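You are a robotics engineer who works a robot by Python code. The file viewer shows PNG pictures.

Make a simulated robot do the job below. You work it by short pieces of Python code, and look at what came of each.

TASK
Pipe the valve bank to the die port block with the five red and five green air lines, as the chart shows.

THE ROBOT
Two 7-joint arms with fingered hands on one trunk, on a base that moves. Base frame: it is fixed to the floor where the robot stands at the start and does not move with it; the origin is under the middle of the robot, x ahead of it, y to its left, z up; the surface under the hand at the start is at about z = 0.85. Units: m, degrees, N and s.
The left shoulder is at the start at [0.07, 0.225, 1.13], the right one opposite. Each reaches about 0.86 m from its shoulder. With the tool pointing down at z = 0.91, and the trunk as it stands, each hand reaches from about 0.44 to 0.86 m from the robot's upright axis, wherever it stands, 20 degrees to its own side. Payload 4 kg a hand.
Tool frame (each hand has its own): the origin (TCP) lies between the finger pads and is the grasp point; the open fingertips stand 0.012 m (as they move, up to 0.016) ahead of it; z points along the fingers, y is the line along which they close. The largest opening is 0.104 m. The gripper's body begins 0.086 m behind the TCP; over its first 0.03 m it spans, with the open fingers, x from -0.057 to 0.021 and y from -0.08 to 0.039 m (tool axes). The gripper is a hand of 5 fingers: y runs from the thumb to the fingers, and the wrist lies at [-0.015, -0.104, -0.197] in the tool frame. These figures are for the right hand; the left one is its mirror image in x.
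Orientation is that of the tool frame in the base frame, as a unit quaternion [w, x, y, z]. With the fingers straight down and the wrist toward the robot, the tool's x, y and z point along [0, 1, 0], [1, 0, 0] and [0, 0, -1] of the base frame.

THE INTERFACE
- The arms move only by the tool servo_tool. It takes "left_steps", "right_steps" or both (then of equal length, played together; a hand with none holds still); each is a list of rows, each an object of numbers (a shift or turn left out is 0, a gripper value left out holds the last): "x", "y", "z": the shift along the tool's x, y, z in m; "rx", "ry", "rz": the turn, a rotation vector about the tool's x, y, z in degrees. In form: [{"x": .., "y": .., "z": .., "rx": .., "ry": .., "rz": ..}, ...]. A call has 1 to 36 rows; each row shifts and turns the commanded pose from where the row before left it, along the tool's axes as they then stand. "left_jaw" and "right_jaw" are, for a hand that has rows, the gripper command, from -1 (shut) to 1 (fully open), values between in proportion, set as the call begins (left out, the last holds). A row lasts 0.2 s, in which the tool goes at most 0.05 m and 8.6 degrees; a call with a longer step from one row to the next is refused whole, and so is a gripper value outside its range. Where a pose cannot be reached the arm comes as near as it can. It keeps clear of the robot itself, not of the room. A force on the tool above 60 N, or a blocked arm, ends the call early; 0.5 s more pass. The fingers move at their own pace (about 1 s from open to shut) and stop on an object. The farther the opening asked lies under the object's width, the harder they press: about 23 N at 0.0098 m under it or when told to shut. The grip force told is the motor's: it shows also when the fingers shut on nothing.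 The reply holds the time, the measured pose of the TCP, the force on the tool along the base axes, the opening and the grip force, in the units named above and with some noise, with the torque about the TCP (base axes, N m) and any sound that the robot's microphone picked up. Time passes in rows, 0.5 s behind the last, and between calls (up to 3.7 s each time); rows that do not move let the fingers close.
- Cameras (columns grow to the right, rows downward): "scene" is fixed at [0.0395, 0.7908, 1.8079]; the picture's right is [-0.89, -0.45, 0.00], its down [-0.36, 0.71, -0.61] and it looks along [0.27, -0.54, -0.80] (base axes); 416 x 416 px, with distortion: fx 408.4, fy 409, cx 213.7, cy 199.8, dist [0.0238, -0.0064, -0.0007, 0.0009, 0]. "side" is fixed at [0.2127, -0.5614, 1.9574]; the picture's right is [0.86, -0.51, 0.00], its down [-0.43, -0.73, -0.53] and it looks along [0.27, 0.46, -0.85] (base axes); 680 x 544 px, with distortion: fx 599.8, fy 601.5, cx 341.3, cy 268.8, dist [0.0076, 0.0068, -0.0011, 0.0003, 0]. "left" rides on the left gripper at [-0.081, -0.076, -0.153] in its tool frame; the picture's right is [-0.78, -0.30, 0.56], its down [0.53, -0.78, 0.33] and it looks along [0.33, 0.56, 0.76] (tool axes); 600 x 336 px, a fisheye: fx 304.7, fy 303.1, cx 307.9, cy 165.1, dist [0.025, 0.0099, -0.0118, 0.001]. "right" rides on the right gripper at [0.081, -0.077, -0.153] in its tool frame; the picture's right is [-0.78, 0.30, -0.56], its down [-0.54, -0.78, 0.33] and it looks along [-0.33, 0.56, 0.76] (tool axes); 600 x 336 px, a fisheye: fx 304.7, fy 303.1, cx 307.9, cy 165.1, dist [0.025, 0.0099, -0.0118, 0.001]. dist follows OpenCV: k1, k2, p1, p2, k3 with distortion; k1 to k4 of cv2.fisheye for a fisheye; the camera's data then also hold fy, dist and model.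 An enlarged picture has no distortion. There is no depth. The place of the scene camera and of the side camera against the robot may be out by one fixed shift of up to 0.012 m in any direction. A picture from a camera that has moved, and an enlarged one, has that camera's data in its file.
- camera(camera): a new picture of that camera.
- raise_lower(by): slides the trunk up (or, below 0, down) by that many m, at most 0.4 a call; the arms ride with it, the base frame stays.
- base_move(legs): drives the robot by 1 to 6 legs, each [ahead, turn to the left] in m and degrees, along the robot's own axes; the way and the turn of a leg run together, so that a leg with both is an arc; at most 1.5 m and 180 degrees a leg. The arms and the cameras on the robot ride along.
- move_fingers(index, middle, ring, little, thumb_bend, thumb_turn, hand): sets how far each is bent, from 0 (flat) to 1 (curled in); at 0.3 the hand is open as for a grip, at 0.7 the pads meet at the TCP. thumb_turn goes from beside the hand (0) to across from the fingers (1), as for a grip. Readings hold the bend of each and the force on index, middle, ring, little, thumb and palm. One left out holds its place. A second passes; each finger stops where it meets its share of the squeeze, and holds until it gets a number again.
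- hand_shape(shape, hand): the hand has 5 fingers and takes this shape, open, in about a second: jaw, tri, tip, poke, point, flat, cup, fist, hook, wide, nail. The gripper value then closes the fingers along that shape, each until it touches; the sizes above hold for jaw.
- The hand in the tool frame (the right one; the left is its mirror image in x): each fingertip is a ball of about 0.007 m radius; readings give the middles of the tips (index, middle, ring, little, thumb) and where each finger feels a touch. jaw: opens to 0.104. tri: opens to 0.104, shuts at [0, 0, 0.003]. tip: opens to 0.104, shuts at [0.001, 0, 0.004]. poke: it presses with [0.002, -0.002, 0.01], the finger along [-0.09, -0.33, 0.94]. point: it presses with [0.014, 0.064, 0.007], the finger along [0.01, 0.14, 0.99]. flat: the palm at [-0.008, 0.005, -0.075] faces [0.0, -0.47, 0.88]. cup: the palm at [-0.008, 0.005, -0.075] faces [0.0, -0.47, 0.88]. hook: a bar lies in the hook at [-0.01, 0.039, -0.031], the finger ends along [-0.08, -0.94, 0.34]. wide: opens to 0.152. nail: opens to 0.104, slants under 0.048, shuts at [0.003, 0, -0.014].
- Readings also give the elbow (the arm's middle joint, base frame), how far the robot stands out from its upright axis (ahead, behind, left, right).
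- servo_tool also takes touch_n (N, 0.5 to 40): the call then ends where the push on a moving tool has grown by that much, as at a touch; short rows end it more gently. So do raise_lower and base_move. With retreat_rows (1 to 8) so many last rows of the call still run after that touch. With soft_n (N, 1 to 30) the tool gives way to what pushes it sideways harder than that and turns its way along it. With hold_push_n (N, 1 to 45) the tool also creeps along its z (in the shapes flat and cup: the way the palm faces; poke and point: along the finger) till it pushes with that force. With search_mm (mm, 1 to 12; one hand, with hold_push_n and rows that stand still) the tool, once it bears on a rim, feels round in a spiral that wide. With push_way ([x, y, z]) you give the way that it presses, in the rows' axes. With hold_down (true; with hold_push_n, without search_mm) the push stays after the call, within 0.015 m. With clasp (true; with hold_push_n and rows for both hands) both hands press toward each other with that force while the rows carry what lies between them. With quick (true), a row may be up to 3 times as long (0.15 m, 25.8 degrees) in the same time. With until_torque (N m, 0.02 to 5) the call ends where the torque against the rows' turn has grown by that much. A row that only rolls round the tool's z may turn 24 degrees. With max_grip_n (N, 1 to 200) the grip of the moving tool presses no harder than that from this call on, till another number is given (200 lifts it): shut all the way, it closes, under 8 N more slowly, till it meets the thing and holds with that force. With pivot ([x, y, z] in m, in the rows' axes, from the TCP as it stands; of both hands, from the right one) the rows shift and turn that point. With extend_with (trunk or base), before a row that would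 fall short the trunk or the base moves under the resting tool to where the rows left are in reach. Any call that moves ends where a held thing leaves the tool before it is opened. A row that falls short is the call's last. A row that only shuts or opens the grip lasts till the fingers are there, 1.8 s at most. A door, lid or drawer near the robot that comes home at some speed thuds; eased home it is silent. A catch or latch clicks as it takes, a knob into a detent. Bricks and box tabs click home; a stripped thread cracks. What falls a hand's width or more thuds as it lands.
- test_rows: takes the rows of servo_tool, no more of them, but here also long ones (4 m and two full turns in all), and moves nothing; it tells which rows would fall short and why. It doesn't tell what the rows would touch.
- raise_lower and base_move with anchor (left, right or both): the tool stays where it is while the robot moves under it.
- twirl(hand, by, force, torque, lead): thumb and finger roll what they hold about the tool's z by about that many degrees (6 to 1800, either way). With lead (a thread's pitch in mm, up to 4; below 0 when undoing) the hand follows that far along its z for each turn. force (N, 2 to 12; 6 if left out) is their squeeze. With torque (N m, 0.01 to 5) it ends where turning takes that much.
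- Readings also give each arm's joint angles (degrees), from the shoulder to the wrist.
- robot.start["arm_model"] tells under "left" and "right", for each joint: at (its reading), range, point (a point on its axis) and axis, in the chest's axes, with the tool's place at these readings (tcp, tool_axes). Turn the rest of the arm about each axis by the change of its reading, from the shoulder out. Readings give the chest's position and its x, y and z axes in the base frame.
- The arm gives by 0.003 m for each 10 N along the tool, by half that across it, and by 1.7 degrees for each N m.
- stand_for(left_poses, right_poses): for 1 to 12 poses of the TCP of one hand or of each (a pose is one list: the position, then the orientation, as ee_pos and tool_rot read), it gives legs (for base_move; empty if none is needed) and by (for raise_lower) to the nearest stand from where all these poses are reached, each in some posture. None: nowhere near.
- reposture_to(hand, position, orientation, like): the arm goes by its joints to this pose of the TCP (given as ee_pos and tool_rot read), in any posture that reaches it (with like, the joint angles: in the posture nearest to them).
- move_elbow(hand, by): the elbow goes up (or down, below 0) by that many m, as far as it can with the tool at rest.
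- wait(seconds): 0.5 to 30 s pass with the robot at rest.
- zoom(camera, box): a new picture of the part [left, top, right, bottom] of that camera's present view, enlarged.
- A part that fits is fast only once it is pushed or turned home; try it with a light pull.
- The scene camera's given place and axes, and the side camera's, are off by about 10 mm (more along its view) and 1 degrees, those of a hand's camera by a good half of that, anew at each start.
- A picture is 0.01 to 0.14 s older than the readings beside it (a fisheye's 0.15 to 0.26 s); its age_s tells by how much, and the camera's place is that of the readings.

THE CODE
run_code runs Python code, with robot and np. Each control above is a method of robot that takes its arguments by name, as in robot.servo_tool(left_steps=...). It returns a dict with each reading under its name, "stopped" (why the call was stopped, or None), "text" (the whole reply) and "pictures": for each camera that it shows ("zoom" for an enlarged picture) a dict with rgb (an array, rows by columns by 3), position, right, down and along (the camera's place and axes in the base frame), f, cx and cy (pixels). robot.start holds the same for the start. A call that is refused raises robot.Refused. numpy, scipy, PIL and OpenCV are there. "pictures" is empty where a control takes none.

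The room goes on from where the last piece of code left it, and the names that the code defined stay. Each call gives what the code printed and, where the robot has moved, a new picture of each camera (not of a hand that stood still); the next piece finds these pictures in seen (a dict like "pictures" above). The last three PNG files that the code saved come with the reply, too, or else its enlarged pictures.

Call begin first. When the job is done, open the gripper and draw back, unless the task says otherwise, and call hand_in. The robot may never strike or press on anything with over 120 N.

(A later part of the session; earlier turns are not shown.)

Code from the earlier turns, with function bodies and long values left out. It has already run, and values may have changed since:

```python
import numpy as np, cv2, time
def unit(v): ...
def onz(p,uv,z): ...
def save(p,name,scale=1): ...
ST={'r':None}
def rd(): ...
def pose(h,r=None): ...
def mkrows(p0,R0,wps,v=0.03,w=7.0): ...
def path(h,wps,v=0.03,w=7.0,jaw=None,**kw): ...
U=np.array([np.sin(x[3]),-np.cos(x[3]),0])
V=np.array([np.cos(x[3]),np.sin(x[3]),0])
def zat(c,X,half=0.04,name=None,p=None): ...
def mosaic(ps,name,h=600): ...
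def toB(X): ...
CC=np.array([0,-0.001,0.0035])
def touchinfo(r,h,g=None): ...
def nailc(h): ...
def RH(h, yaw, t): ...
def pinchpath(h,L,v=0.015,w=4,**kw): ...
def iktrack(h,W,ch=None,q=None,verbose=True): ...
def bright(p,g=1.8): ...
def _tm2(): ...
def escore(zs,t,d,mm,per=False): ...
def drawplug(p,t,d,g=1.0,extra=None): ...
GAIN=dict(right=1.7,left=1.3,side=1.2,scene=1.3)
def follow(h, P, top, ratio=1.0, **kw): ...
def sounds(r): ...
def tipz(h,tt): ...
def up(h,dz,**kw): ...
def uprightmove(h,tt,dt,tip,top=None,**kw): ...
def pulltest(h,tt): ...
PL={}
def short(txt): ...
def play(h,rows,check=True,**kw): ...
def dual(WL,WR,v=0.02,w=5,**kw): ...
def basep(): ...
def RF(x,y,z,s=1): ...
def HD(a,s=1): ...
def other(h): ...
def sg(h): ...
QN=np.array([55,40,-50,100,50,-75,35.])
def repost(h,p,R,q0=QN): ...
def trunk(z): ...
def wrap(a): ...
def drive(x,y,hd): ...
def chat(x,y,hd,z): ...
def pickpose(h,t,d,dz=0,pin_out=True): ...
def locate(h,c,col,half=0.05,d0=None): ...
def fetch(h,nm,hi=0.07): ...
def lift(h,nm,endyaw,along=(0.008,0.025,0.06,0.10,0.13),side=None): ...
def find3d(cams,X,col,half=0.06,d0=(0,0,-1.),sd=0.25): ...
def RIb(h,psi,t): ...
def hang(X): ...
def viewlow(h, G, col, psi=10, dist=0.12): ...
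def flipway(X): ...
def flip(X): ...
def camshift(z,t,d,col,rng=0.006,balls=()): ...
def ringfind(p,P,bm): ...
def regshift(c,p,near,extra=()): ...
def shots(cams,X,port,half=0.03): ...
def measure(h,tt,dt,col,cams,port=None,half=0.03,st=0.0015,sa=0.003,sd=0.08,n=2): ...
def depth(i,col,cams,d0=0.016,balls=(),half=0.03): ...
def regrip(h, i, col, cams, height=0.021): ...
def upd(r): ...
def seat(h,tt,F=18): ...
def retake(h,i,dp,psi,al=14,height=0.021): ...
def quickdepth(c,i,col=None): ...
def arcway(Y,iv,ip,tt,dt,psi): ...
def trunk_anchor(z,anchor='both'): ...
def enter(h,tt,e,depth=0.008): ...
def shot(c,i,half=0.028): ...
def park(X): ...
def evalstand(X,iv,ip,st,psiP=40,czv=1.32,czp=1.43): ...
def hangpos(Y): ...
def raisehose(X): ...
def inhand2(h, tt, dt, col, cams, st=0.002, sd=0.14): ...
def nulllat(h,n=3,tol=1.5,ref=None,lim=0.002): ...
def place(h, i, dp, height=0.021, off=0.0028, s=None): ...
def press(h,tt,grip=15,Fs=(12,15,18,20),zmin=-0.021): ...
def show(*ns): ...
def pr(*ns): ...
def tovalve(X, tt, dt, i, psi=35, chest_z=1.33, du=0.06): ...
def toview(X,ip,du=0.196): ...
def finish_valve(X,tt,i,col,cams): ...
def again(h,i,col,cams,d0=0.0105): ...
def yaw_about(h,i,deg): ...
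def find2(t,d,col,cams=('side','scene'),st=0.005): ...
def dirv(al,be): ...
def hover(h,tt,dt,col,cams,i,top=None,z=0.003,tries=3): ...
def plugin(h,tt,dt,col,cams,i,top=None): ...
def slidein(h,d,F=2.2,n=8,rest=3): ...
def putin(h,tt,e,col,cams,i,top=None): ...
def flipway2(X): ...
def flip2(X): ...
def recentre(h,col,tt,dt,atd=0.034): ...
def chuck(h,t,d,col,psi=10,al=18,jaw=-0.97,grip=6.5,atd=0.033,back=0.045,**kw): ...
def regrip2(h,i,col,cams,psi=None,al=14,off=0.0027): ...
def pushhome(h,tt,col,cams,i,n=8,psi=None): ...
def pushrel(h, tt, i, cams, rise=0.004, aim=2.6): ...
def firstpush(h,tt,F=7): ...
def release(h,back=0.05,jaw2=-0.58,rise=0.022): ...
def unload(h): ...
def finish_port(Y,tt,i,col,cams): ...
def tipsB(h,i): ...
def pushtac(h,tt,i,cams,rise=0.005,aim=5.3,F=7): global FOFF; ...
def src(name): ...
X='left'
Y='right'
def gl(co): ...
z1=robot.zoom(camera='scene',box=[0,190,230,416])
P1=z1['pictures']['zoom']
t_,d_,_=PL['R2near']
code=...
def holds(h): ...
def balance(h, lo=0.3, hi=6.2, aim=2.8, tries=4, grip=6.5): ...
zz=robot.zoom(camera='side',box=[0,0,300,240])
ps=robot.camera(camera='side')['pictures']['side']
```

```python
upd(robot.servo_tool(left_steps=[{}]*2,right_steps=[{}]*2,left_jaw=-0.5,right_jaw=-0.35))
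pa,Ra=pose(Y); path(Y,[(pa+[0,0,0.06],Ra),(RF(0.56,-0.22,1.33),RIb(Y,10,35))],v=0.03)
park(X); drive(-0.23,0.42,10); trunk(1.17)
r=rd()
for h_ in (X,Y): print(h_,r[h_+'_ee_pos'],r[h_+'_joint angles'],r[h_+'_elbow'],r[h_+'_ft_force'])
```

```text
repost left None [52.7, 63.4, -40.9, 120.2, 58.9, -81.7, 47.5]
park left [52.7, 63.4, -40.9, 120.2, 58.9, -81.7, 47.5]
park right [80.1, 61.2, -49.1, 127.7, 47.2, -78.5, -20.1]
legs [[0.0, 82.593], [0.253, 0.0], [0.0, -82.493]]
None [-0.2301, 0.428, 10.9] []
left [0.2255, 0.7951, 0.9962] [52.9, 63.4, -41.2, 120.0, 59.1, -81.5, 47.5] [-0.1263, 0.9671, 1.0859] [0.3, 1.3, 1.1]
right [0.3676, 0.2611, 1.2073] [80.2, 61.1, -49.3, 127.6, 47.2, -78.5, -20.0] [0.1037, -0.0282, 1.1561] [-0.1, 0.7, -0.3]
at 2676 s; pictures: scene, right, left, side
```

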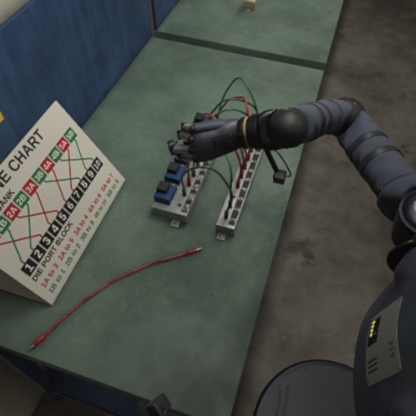

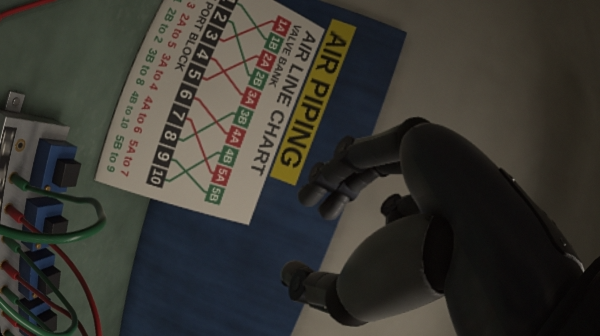

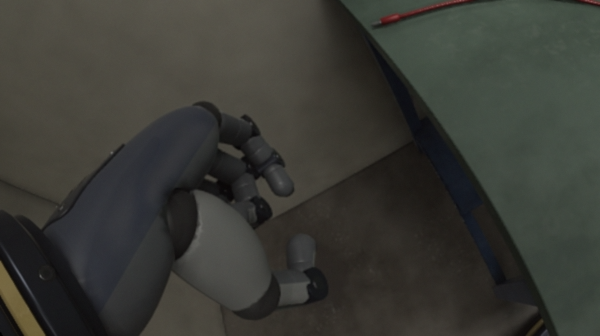

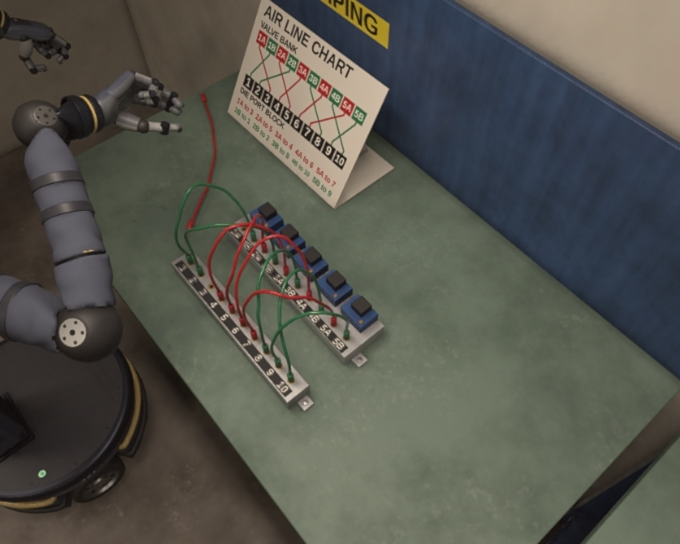

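```python
t,d,col=PL['R2far']; pa,Ra=pose(X)
rows=mkrows(pa,Ra,[(np.r_[pickpose(X,t,d,0.07)[0][:2],pa[2]-0.03],pickpose(X,t,d,0)[1]),pickpose(X,t,d,-0.003)],0.03,7); txt=robot.test_rows(**{X+'_steps':rows})['text']; print(txt)
if not short(txt):
    ok=fetch(X,'R2far'); print(ok,ST['r'][X+'_grip_width'],ST['r'][X+'_finger forces'])
    save(bright(zat(X,pose(X)[0]+pose(X)[1]@nailc(X),0.04),GAIN[X]),'a.png',0.6)
```

```text
left hand would fall short: row 13, 15 (row 13: the arm is stretched; short by 0.024 m and 0.0 degrees; the last pose is in reach with the trunk moved by -0.1 m; with extend_with the robot looks for a place from which the rows are in reach)
left fingertips at the last pose, as now bent (base frame): [[0.551, 0.677, 0.856], [0.53, 0.693, 0.889], [0.531, 0.71, 0.897], [0.533, 0.722, 0.904], [0.511, 0.687, 0.857]]
at 2676 s; pictures: scene, side
```

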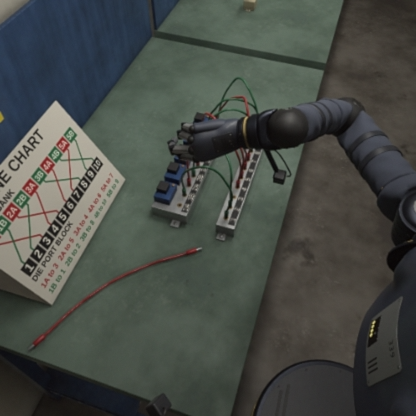

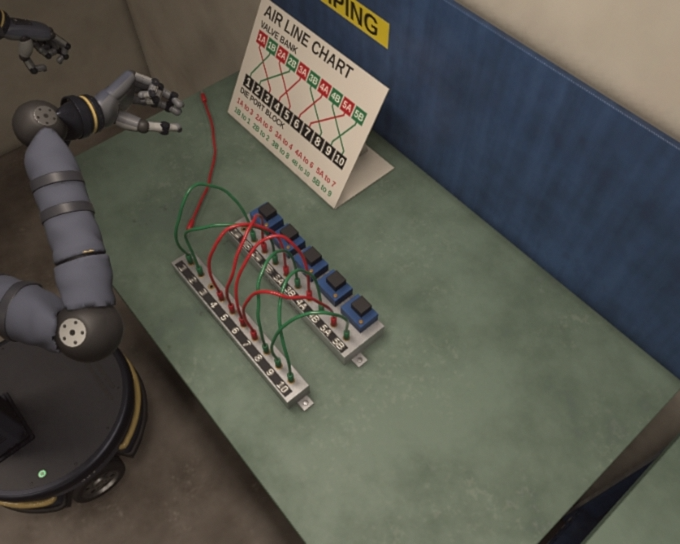

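```python
r=upd(robot.base_move(legs=[[0.05,0]])); print(r['stopped'],r['robot x, y, heading'],sounds(r))
pa,Ra=pose(X)
rows=mkrows(pa,Ra,[(np.r_[pickpose(X,t,d,0.07)[0][:2],pa[2]-0.03],pickpose(X,t,d,0)[1]),pickpose(X,t,d,-0.003)],0.03,7); txt=robot.test_rows(**{X+'_steps':rows})['text']; print(txt)
if not short(txt):
    ok=fetch(X,'R2far'); print(ok,ST['r'][X+'_grip_width'],ST['r'][X+'_finger forces'])
    save(bright(zat(X,pose(X)[0]+pose(X)[1]@nailc(X),0.04),GAIN[X]),'a.png',0.6)
```

```text
None [-0.1843, 0.4334, 10.7] []
every row is in reach
left fingertips at the last pose, as now bent (base frame): [[0.552, 0.678, 0.856], [0.53, 0.693, 0.889], [0.531, 0.71, 0.897], [0.533, 0.722, 0.904], [0.512, 0.687, 0.857]]
flat plug [-0.4691  0.324   0.8568] heading 76.8 [0.73]
vs side cam mm [ 0.1 -0.5  0. ]
  w 0.0264 gf 0.1  idx f=1.4 c=[ -1.8  20.4 -13.9] n=[-3.8 -4.5  7. ];
  w 0.0065 gf 4.8  idx f=3.7 c=[ -4.1   8.9 -14.1] n=[ 0.6 -4.9  1. ]; thb f=3.7 c=[ -1.7 -13.5 -15.4] n=[-0.8  6.5  1.6];
True 0.0065 [3.7, 0.1, 0.0, 0.0, 3.7, 0.0]
at 2690 s; pictures: scene, right, left, side, pick.png, a.png
```

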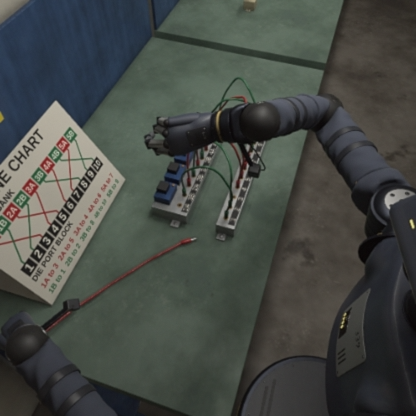

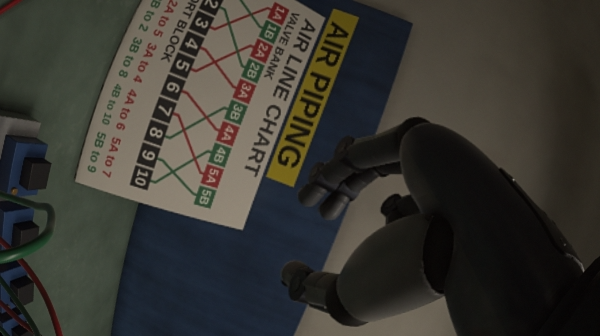

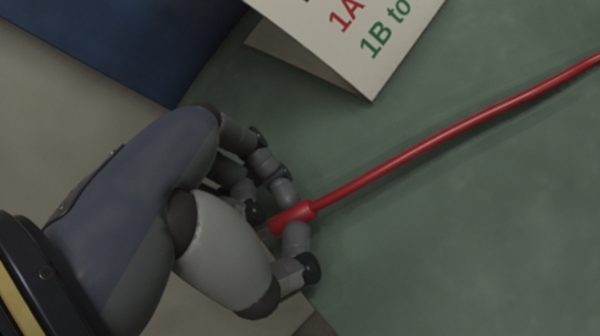

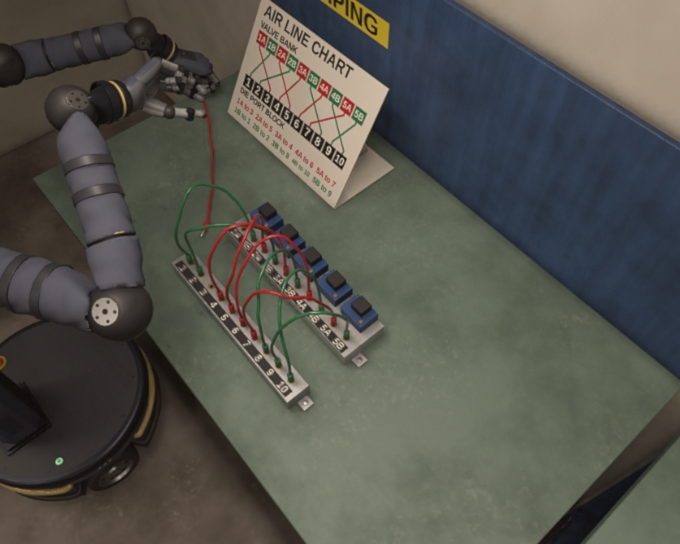

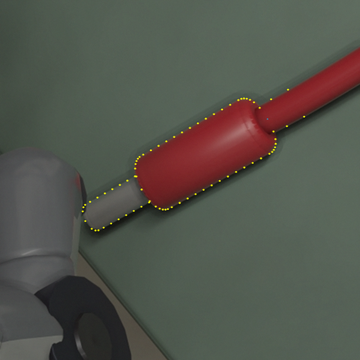

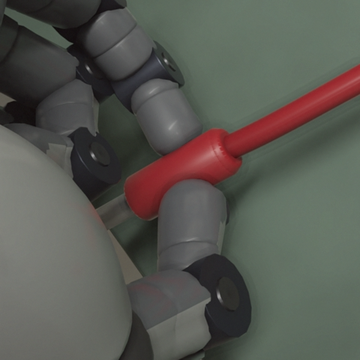

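```python
t,d,col=PL['R2far']; g=t-0.03*d; dv=unit(0.72*U-0.69*V)
L=[(g+al*dv+[0,0,hh],RH(X,yw,tl)) for al,hh,tl,yw in zip((.008,.035,.085,.14,.19),(.05,.1,.2,.3,.42),(15,32,52,68,82),(75,72,66,60,55))]
r=pinchpath(X,L,v=0.012,w=3.5); touchinfo(r,X)
```

```text
w 0.0066 gf 5.0  idx f=3.8 c=[ -4.1   8.9 -14.1] n=[ 0.7 -4.9  1.1]; thb f=3.7 c=[ -1.7 -13.5 -15.4] n=[-0.6  7.   1.9];
at 2699 s; pictures: scene, left, side
```

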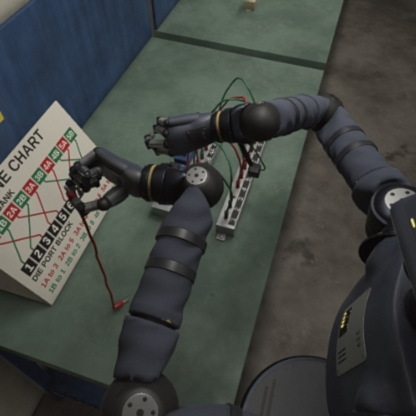

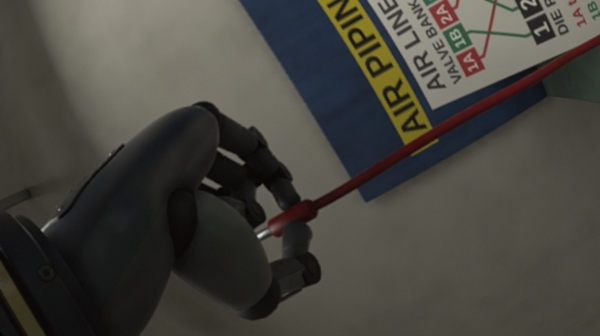

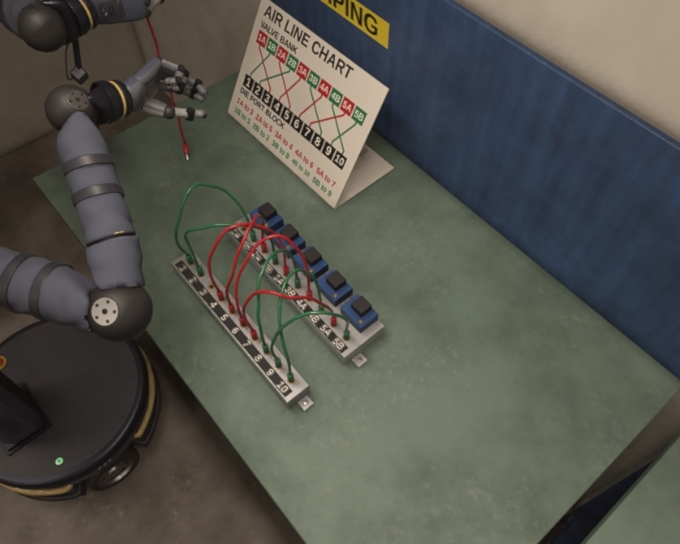

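```python
raisehose(X); r=upd(robot.base_move(legs=[[0,-13]])); r=upd(robot.wait(seconds=1.5)); touchinfo(r,X)
G=pose(X)[0]+pose(X)[1]@nailc(X)-[0,0,0.42]; print(toB(G))
try: res=viewlow(Y,G,col)
except Exception as ex: print('EX',ex)
t,d,sc,ims=find2(G-[0,0,0.032],np.array([0,0,-1.]),col,cams=('side','scene',Y),st=0.008); print(toB(t),d,sc); mosaic(ims,'a.png',350)
```

```text
w 0.0065 gf 5.0  idx f=4.2 c=[ -4.1   8.9 -14.1] n=[ 0.3 -4.1  1.6]; thb f=4.0 c=[ -3.2 -12.8 -14.8] n=[0.6 4.8 1.5];
  w 0.0063 gf 5.1  idx f=3.9 c=[ -4.1   8.9 -14.1] n=[ 0.5 -4.7  1.4]; thb f=3.9 c=[ -3.2 -12.8 -14.8] n=[0.6 4.7 1.6];
[-0.239   0.174   1.1311]
plug [-0.2402  0.1747  1.0998] dir [ 0.0177  0.034  -0.9993] score [0.65 0.49] ['right', 'side']
plug [-0.2404  0.1748  1.0994] dir [ 0.0166  0.0345 -0.9993] score [0.53 0.03 0.62] [np.float64(1.18), np.float64(1.18), np.float64(1.18), np.float64(1.18)]
[-0.2404  0.1748  1.0994] [ 0.0166  0.0345 -0.9993] [0.53 0.03 0.62]
at 2718 s; pictures: scene, right, left, side, a.png
```

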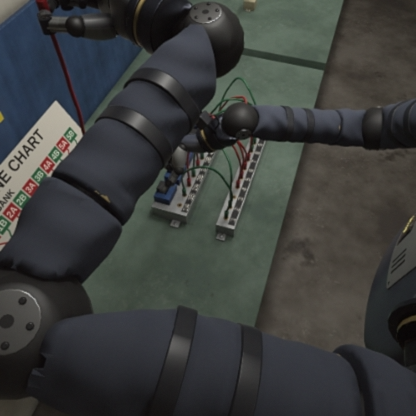

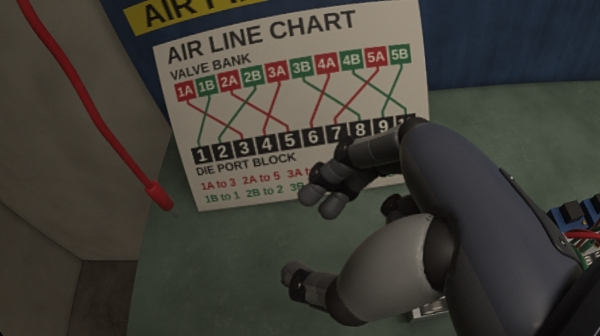

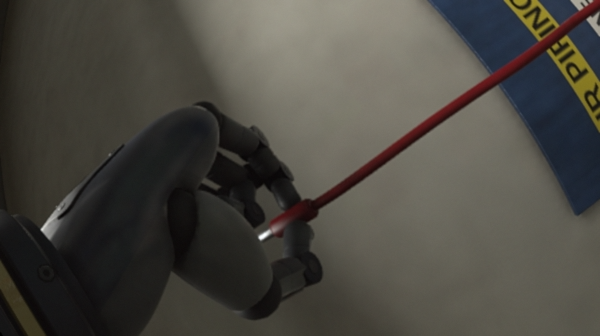

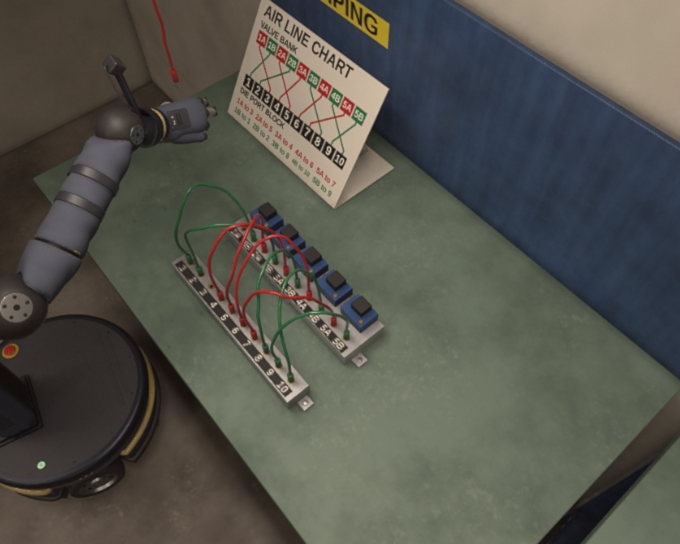

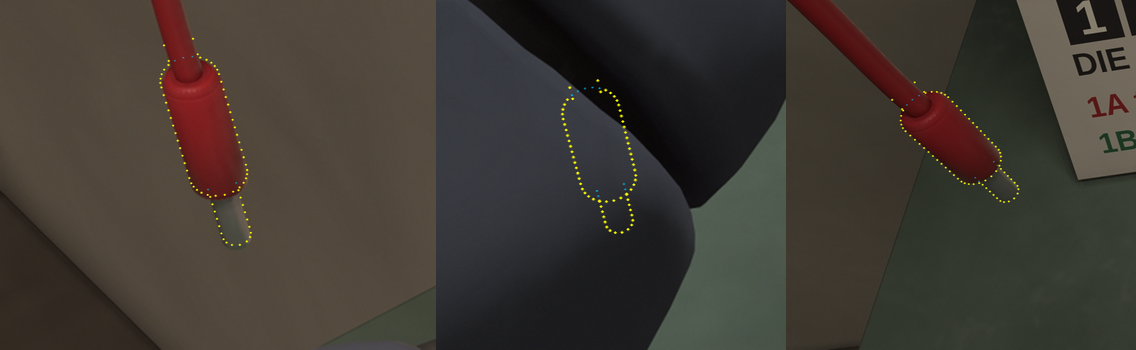

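```python
try:
    ttY,dtY=chuck(Y,t,d,col,lo=0.3,hi=4.6,aim=2.3,tries=4,atd=0.032)
    r=upd(robot.servo_tool(**{Y+'_steps':[{}]*4,Y+'_jaw':-0.97},max_grip_n=7)); touchinfo(r,Y); touchinfo(r,X)
except AssertionError as ex: print('EX',ex)
save(bright(zat(Y,pose(Y)[0]+pose(Y)[1]@CC,0.04),GAIN[Y]),'a.png',0.6)
```

```text
own-camera shift [-1.5  3.   0.1] [0.55] move [-1.1  2.1 -0.5]
  w 0.0 gf 4.2  mid f=4.8 c=[-9.1  8.1  5.1] n=[ 3.2 -3.7  2.1]; thb f=6.2 c=[  0.9 -11.    3.9] n=[-1.1  4.7 -0.7];
  balance 8.4 [0.0, 4.8] 6.2 other 0.0066 [4.7, 0.0, 0.1, 0.0, 4.4, 0.1]
  w 0.0034 gf 6.2  idx f=4.4 c=[9.4 7.  4.3] n=[-5.4 -2.3 -0.8]; mid f=4.7 c=[-9.4  9.1  5. ] n=[ 4.6 -2.9  1.1]; thb f=5.8 c=[ 0.7 -9.4  2.7] n=[0.  3.8 0.4];
  balance 2.1 [4.4, 4.7] 5.8 other 0.0066 [4.7, 0.0, 0.0, 0.0, 4.6, 0.1]
  w 0.0046 gf 7.1  idx f=4.2 c=[9.4 7.  4.3] n=[-5.  -1.8 -0.8]; mid f=4.7 c=[-9.4  9.1  5. ] n=[ 4.3 -3.6  1.7]; thb f=5.7 c=[ -0.1 -10.1   1.3] n=[-0.3  4.9  1. ];
  w 0.0066 gf 4.7  idx f=4.7 c=[ -4.1   8.9 -14.1] n=[ 0.8 -5.1  0.9]; thb f=4.6 c=[ -3.5 -12.8 -14.7] n=[1.  6.5 0.3];
at 2733 s; pictures: scene, right, side, chuck.png, a.png
```

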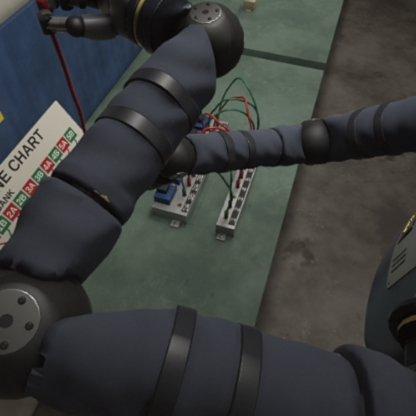

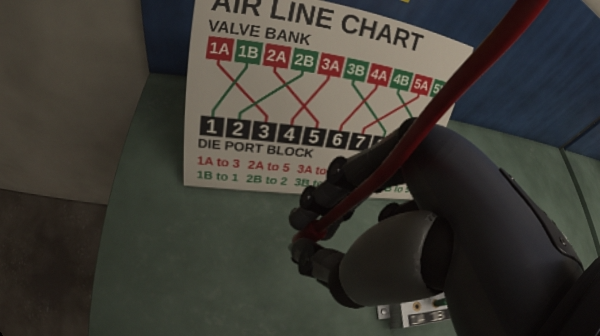

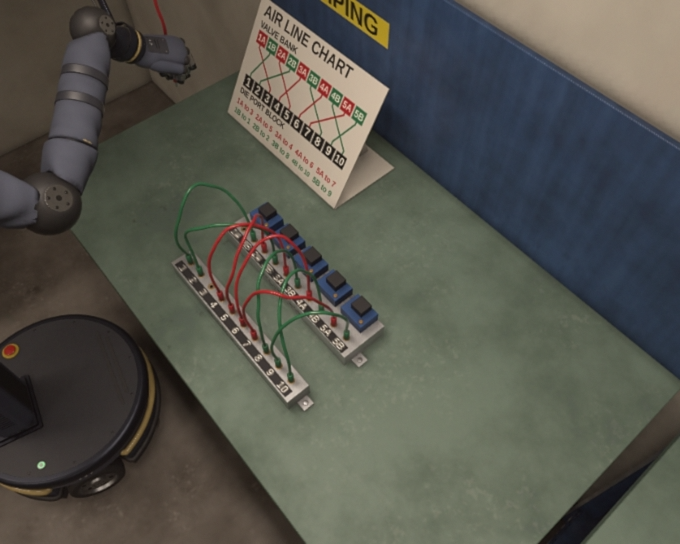

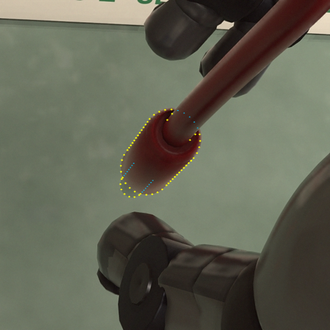

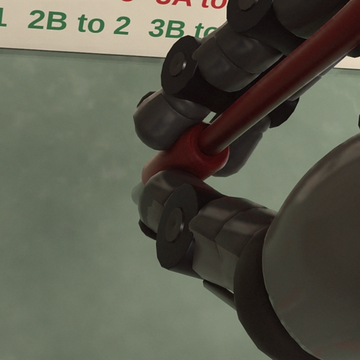

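```python
flip(X)
try: res=viewlow(X,hangpos(Y),col); t,d=res[0],res[1]
except Exception as ex: print('EX',ex); t,d=hangpos(Y)-[0,0,0.032],np.array([0,0,-1.])
t,d,sc,ims=find2(t,d,col,cams=('side','scene',X),st=0.007); print(toB(t),d,sc); mosaic(ims,'a.png',350); touchinfo(ST['r'],Y)
```

```text
w 0.0041 gf 6.8  idx f=5.0 c=[8.8 6.2 4.3] n=[-4.  -2.1 -2.8]; mid f=5.5 c=[-9.4  9.1  5. ] n=[ 4.8 -2.8  0.1]; thb f=6.1 c=[ -0.4 -10.1   2.4] n=[-0.4  5.7  1. ];
  w 0.0055 gf 5.1  idx f=4.4 c=[ -3.7   7.6 -12.8] n=[ 0.6 -4.4  0.6]; thb f=4.5 c=[ -1.9 -12.5 -14.6] n=[0.8 4.1 3.7];
STOP: stopped in row 13 (left hand): the held thing left the tool; the commanded pose is now the measured one
  left off target by 112.6 mm 34.1 deg
  right off target by 56.8 mm 9.7 deg
  w 0.005 gf 7.4  idx f=4.5 c=[9.6 7.6 4.8] n=[-3.9 -2.9 -3.6]; mid f=5.3 c=[-9.4  9.1  5. ] n=[ 3.7 -2.9  1.2]; thb f=6.2 c=[ 0.8 -9.9  2.5] n=[-0.2  5.9  0.4];
  w 0.0 gf 3.7 
  w 0.0052 gf 7.3  idx f=4.8 c=[9.6 7.6 4.8] n=[-4.3 -2.5 -3.8]; mid f=5.6 c=[-9.4  9.1  5. ] n=[ 4.3 -3.5  0.4]; thb f=5.9 c=[ 1.3 -9.1  2.4] n=[0.1 5.5 0.5];
plug [-0.1959  0.1511  1.1235] dir [-0.0187  0.0865 -0.9961] score [0.68 0.36] ['side', 'scene']
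plug [-0.1936  0.1449  1.1233] dir [-0.0337  0.0632 -0.9974] score [0.67 0.51 0.24] [np.float64(1.42), np.float64(1.41), np.float64(1.42), np.float64(1.42)]
[-0.1936  0.1449  1.1233] [-0.0337  0.0632 -0.9974] [0.67 0.51 0.24]
  w 0.0052 gf 6.8  idx f=4.7 c=[9.6 7.6 4.8] n=[-4.6 -3.5 -3.6]; mid f=5.6 c=[-9.4  9.1  5. ] n=[ 4.3 -3.2  1.3]; thb f=5.9 c=[ 1.3 -9.1  2.4] n=[-1.6  4.7  1.2];
at 2762 s; pictures: scene, right, left, side, a.png
```

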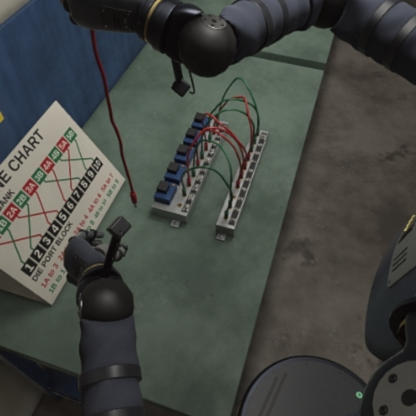

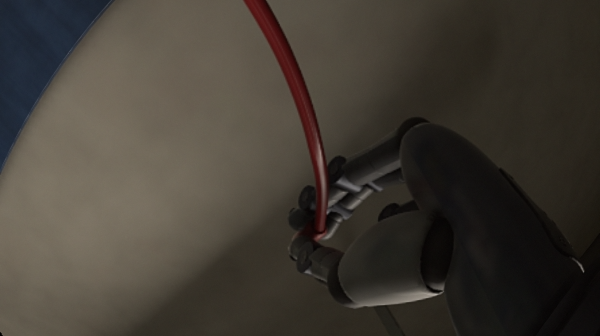

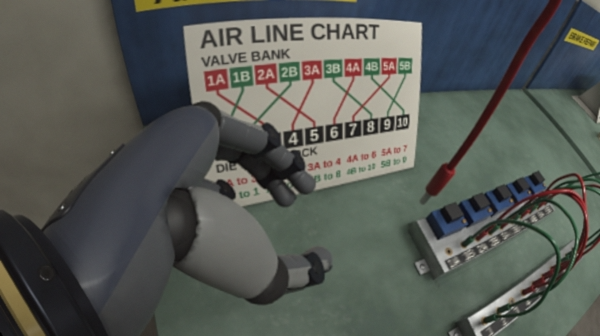

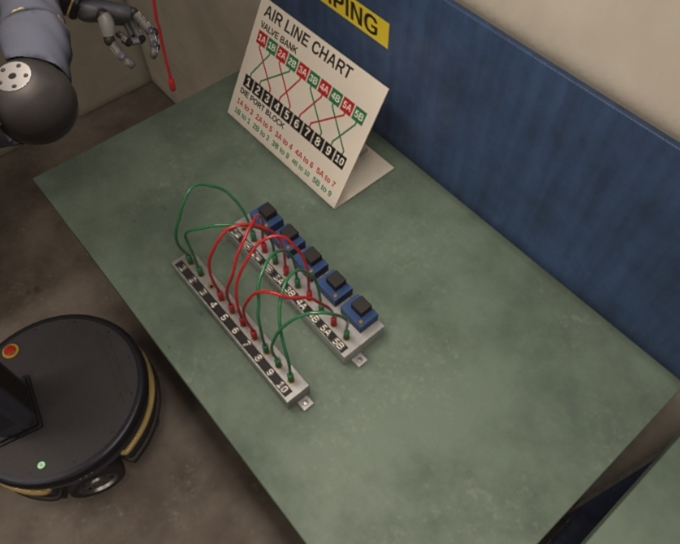

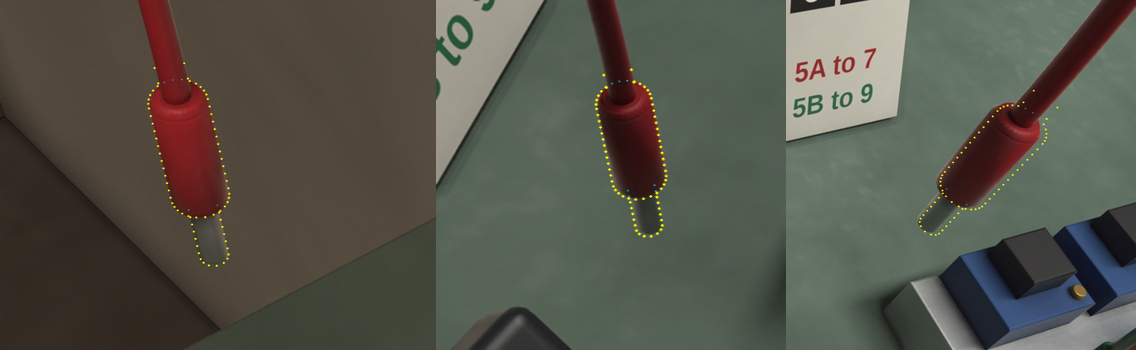

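```python
r=upd(robot.wait(seconds=8))
t,d,sc,ims=find2(t,d,col,cams=('side','scene',X),st=0.005); print(toB(t),d,sc); mosaic(ims,'a.png',350)
try:
    ttX,dtX=chuck(X,t,d,col,lo=-2.5,hi=4.2,aim=1.0)
    ttX,dtX,sc,ims=inhand2(X,ttX,dtX,col,[X,'side']); mosaic(ims,'a.png',400)
except AssertionError as ex: print('EX',ex)
touchinfo(ST['r'],X); touchinfo(ST['r'],Y)
```

```text
plug [-0.1898  0.1464  1.122 ] dir [-0.036   0.0496 -0.9981] score [0.64 0.53 0.19] [np.float64(1.36), np.float64(1.36), np.float64(1.35), np.float64(1.34)]
[-0.1898  0.1464  1.122 ] [-0.036   0.0496 -0.9981] [0.64 0.53 0.19]
own-camera shift [-0.9  3.9  0.2] [0.58] move [ 0.4  5.9 -0.1]
  w 0.0029 gf 5.6  idx f=4.3 c=[-8.9  9.7  4.5] n=[ 2.9 -4.8 -1.1]; mid f=0.6 c=[9.2 2.6 2.8] n=[-6.1 -2.2  3.4]; thb f=4.3 c=[ -0.1 -11.5   3.1] n=[-1.9  5.3 -0.4];
  balance -7.1 [4.3, 0.6] 4.3 other 0.0031 [5.8, 6.4, 0.0, 0.0, 5.8, 0.1]
  w 0.0046 gf 6.6  mid f=5.5 c=[9.8 8.9 3.5] n=[-3.7 -4.2  1. ]; thb f=5.4 c=[ -1.4 -10.5   3. ] n=[ 2.5  4.9 -1.3];
  balance 5.9 [0.0, 5.5] 5.4 other 0.0039 [1.3, 4.1, 0.0, 0.1, 4.3, 0.1]
  w 0.0041 gf 4.7  idx f=1.1 c=[-9.4  5.6  3.6] n=[ 6.3 -0.3 -1.3]; mid f=4.6 c=[ 9.  11.7  4.5] n=[-3.7 -5.4  0.4]; thb f=4.7 c=[ -1.6 -10.    3. ] n=[ 3.5  6.7 -1.4];
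  balance 6.1 [1.1, 4.6] 4.7 other 0.004 [1.4, 4.0, 0.0, 0.0, 4.5, 0.1]
  w 0.0031 gf 3.5  mid f=4.1 c=[ 8.8 11.5  3.5] n=[-2.3 -4.9  1.6]; thb f=4.2 c=[-0.2 -9.2  2.9] n=[ 1.3  5.8 -0.1];
  balance 5.4 [0.1, 4.1] 4.2 other 0.004 [1.5, 4.0, 0.1, 0.1, 4.4, 0.0]
EX no good grip
  w 0.0031 gf 3.5  mid f=4.1 c=[ 8.8 11.5  3.5] n=[-2.3 -4.9  1.6]; thb f=4.2 c=[-0.2 -9.2  2.9] n=[ 1.3  5.8 -0.1];
  w 0.004 gf 4.6  idx f=1.5 c=[7.2 4.8 2.9] n=[-0.8  0.4  0.2]; mid f=4.0 c=[-8.2  9.5  3.8] n=[ 3.8 -3.8  2. ]; thb f=4.4 c=[ 1.2 -8.9  2.7] n=[-0.9  5.9  0. ];
at 2807 s; pictures: scene, left, side, a.png, chuck.png
```

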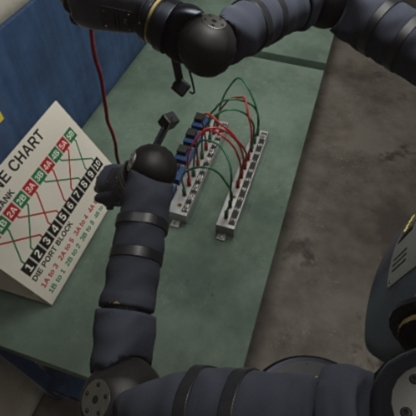

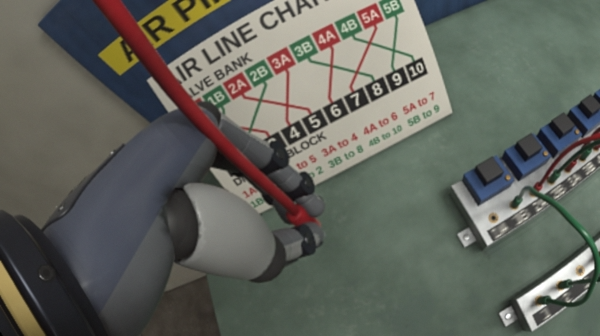

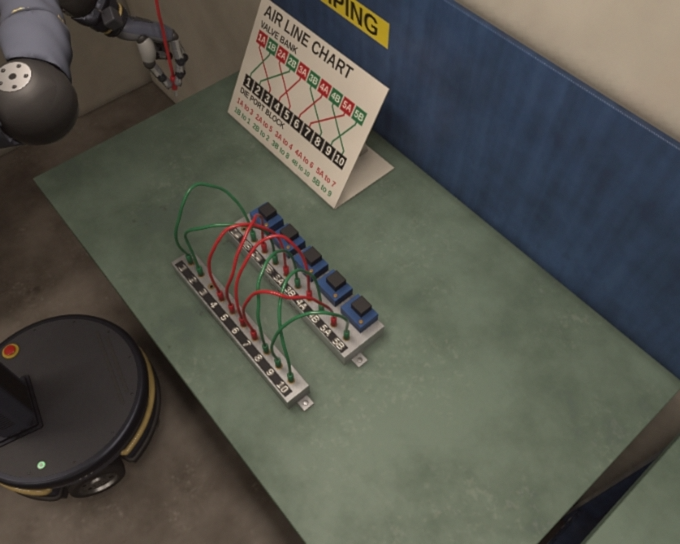

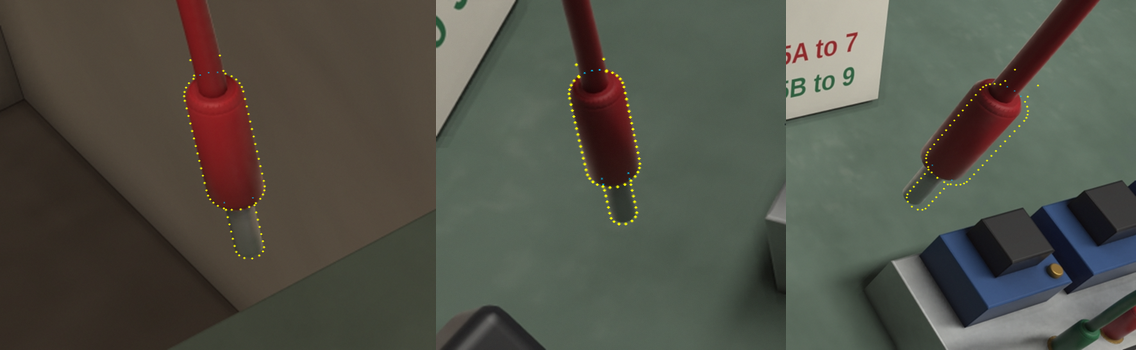

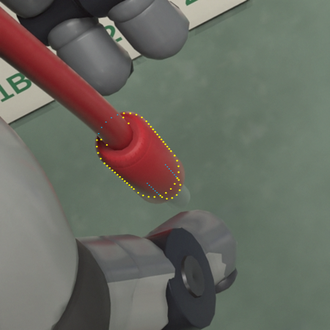

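```python
r=upd(robot.wait(seconds=1)); 
for h_ in (X,Y): print(h_,r[h_+'_fingertips'],r[h_+'_finger forces'],r[h_+'_mean force'],r[h_+'_grip_width'])
tt0=CC+[0.001*sg(X),0,0]+0.033*unit([-0.25*sg(X),0,0.96]); dt0=unit([-0.25*sg(X),0,0.96])
ttX,dtX,sc,ims=inhand2(X,tt0,dt0,col,[X,'side'])
a_,b_,sc,ims2=measure(Y,ttY,dtY,col,[Y],None,st=.002,sd=.2,n=3)
mosaic(ims+ims2,'a.png',420); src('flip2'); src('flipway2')
```

```text
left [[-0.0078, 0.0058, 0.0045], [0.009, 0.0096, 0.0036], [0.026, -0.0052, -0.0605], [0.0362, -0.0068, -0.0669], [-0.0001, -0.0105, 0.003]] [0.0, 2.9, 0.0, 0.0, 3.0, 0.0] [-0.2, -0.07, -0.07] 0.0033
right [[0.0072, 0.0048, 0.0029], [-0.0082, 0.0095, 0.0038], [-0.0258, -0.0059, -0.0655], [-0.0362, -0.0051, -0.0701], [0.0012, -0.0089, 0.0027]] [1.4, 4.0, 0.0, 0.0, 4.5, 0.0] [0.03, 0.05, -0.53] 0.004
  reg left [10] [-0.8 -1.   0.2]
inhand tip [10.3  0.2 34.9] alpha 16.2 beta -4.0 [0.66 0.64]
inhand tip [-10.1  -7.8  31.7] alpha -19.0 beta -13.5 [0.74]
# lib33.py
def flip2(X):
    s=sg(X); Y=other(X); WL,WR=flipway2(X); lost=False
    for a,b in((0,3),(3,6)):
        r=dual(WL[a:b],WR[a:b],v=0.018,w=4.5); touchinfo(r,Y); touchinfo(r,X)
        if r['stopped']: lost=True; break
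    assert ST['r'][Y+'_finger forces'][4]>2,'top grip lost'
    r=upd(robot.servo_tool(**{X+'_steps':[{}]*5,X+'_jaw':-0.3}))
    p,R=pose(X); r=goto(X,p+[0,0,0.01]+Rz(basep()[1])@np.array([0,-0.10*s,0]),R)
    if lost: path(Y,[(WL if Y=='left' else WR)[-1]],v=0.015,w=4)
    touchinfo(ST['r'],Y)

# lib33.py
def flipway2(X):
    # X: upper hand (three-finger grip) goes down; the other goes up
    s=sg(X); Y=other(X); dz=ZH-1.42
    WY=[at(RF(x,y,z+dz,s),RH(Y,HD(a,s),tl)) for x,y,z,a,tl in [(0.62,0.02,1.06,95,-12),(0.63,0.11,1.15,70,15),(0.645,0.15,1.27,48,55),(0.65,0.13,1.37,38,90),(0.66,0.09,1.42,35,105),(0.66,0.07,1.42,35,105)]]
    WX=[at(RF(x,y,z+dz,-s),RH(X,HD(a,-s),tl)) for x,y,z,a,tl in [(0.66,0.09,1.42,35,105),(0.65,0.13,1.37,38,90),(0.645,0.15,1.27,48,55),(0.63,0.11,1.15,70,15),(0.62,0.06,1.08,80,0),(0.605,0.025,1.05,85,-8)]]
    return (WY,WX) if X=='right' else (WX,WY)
at 2808 s; pictures: scene, side, a.png
```

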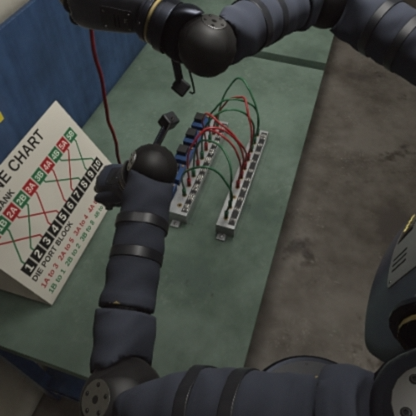

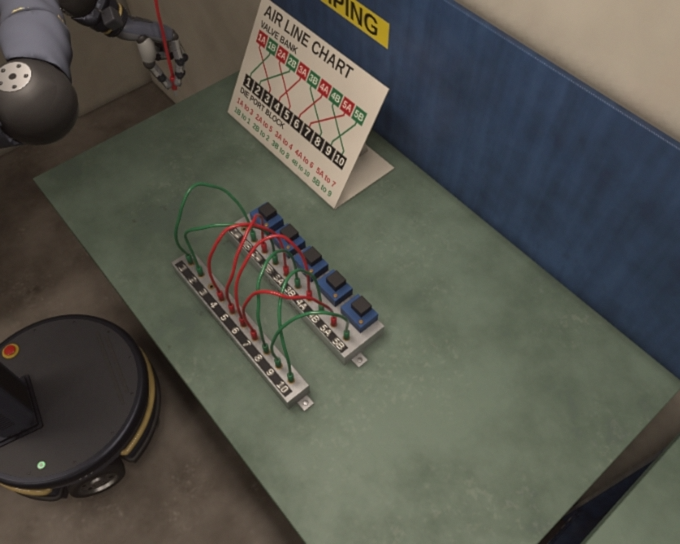

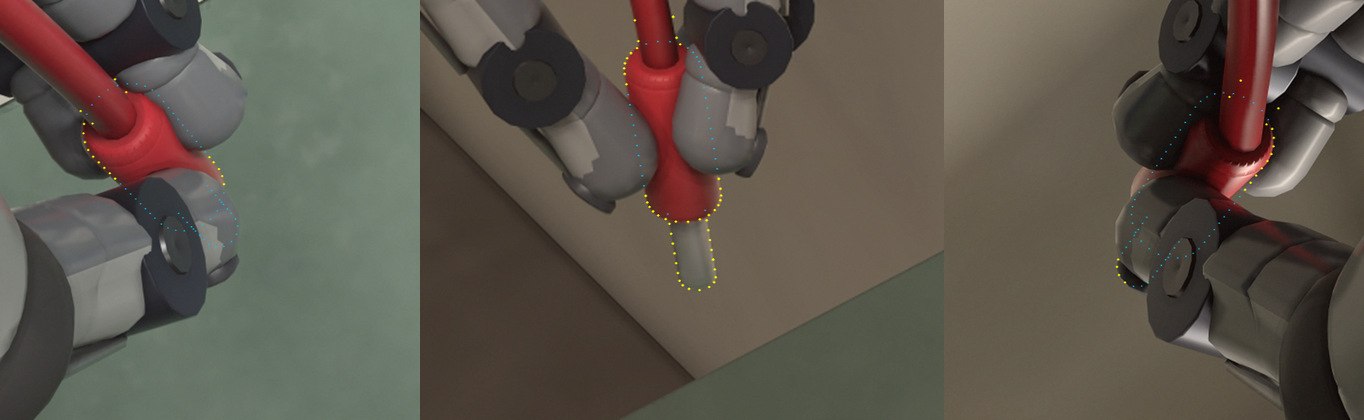

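```python
r=upd(robot.servo_tool(**{X+'_steps':[{}]*8,X+'_jaw':-0.99},max_grip_n=6)); touchinfo(r,X); touchinfo(r,Y)
r=upd(robot.wait(seconds=1.5)); touchinfo(r,X); touchinfo(r,Y)
ttX,dtX,sc,ims=inhand2(X,ttX,dtX,col,[X,'side']); mosaic(ims,'a.png',420)
```

```text
w 0.0033 gf 2.3  mid f=2.9 c=[9.  9.6 3.6] n=[-3.8 -2.3  1.6]; thb f=3.0 c=[ -0.1 -10.5   3. ] n=[ 1.3  6.5 -0.1];
  w 0.0035 gf 5.4  idx f=1.1 c=[7.7 5.3 4.9] n=[-1.6  0.3 -4.6]; mid f=3.3 c=[-9.4  9.   4.3] n=[ 3.9 -3.2  2.7]; thb f=3.7 c=[ 0.5 -8.6  2.2] n=[0.1 5.5 1.4];
  w 0.0033 gf 3.2  mid f=2.9 c=[9.  9.6 3.6] n=[-4.6 -2.4  1.9]; thb f=3.0 c=[ -0.1 -10.5   3. ] n=[1.  6.4 0.2];
  w 0.0033 gf 5.5  idx f=1.6 c=[9.3 4.8 4.6] n=[-2.  -1.7 -2.5]; mid f=3.2 c=[-9.4  9.   4.3] n=[ 4.1 -2.3  3.5]; thb f=4.2 c=[ 0.5 -8.6  2.2] n=[-0.5  5.5  1.2];
  reg left [10] [-0.9 -1.   0.2]
inhand tip [10.4  0.5 34.9] alpha 16.2 beta -3.6 [0.68 0.64]
at 2813 s; pictures: scene, side, a.png
```

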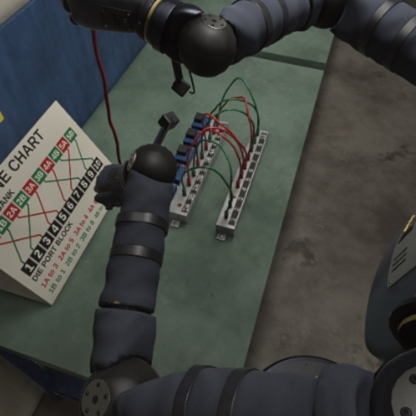

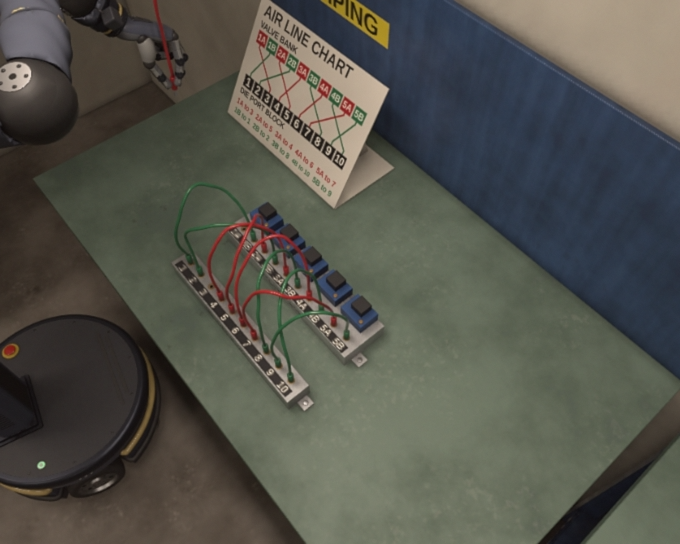

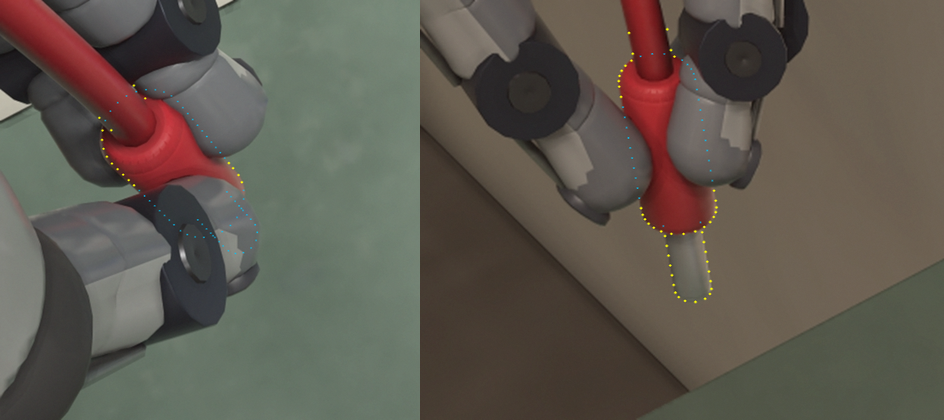

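```python
assert holds(Y)
r=upd(robot.servo_tool(**{X+'_steps':[{}]*4,X+'_jaw':-0.6})); r=upd(robot.wait(seconds=2)); touchinfo(r,X); touchinfo(r,Y)
a_,b_,sc,ims=inhand2(X,ttX,dtX,col,[X,'side']); mosaic(ims,'a.png',420)
print('axis at z=3.5mm',np.round((a_-b_*(a_[2]-0.0035)/b_[2])*1000,1),'CC',CC,r[X+'_fingertips'])
```

```text
w 0.0214 gf 0.1 
  w 0.0015 gf 6.9  idx f=3.5 c=[9.  4.2 3.7] n=[-1.8 -1.3 -0.4]; mid f=5.0 c=[-9.4  9.   4.3] n=[ 4.2 -2.6  3.5]; thb f=5.0 c=[-0.2 -7.9  2.8] n=[0.1 5.  0. ];
  reg left [10] [-0.8 -1.   0.2]
inhand tip [12.4 -3.5 32.1] alpha 20.9 beta 2.2 [0.71 0.66]
axis at z=3.5mm [ 1.5 -4.7  3.5] CC [ 0.     -0.001   0.0035] [[-0.0082, 0.0168, 0.0037], [0.0088, 0.0173, 0.0035], [0.0245, -0.0071, -0.0556], [0.0368, -0.0084, -0.062], [-0.0005, -0.0178, 0.0032]]
at 2819 s; pictures: scene, left, side, a.png
```

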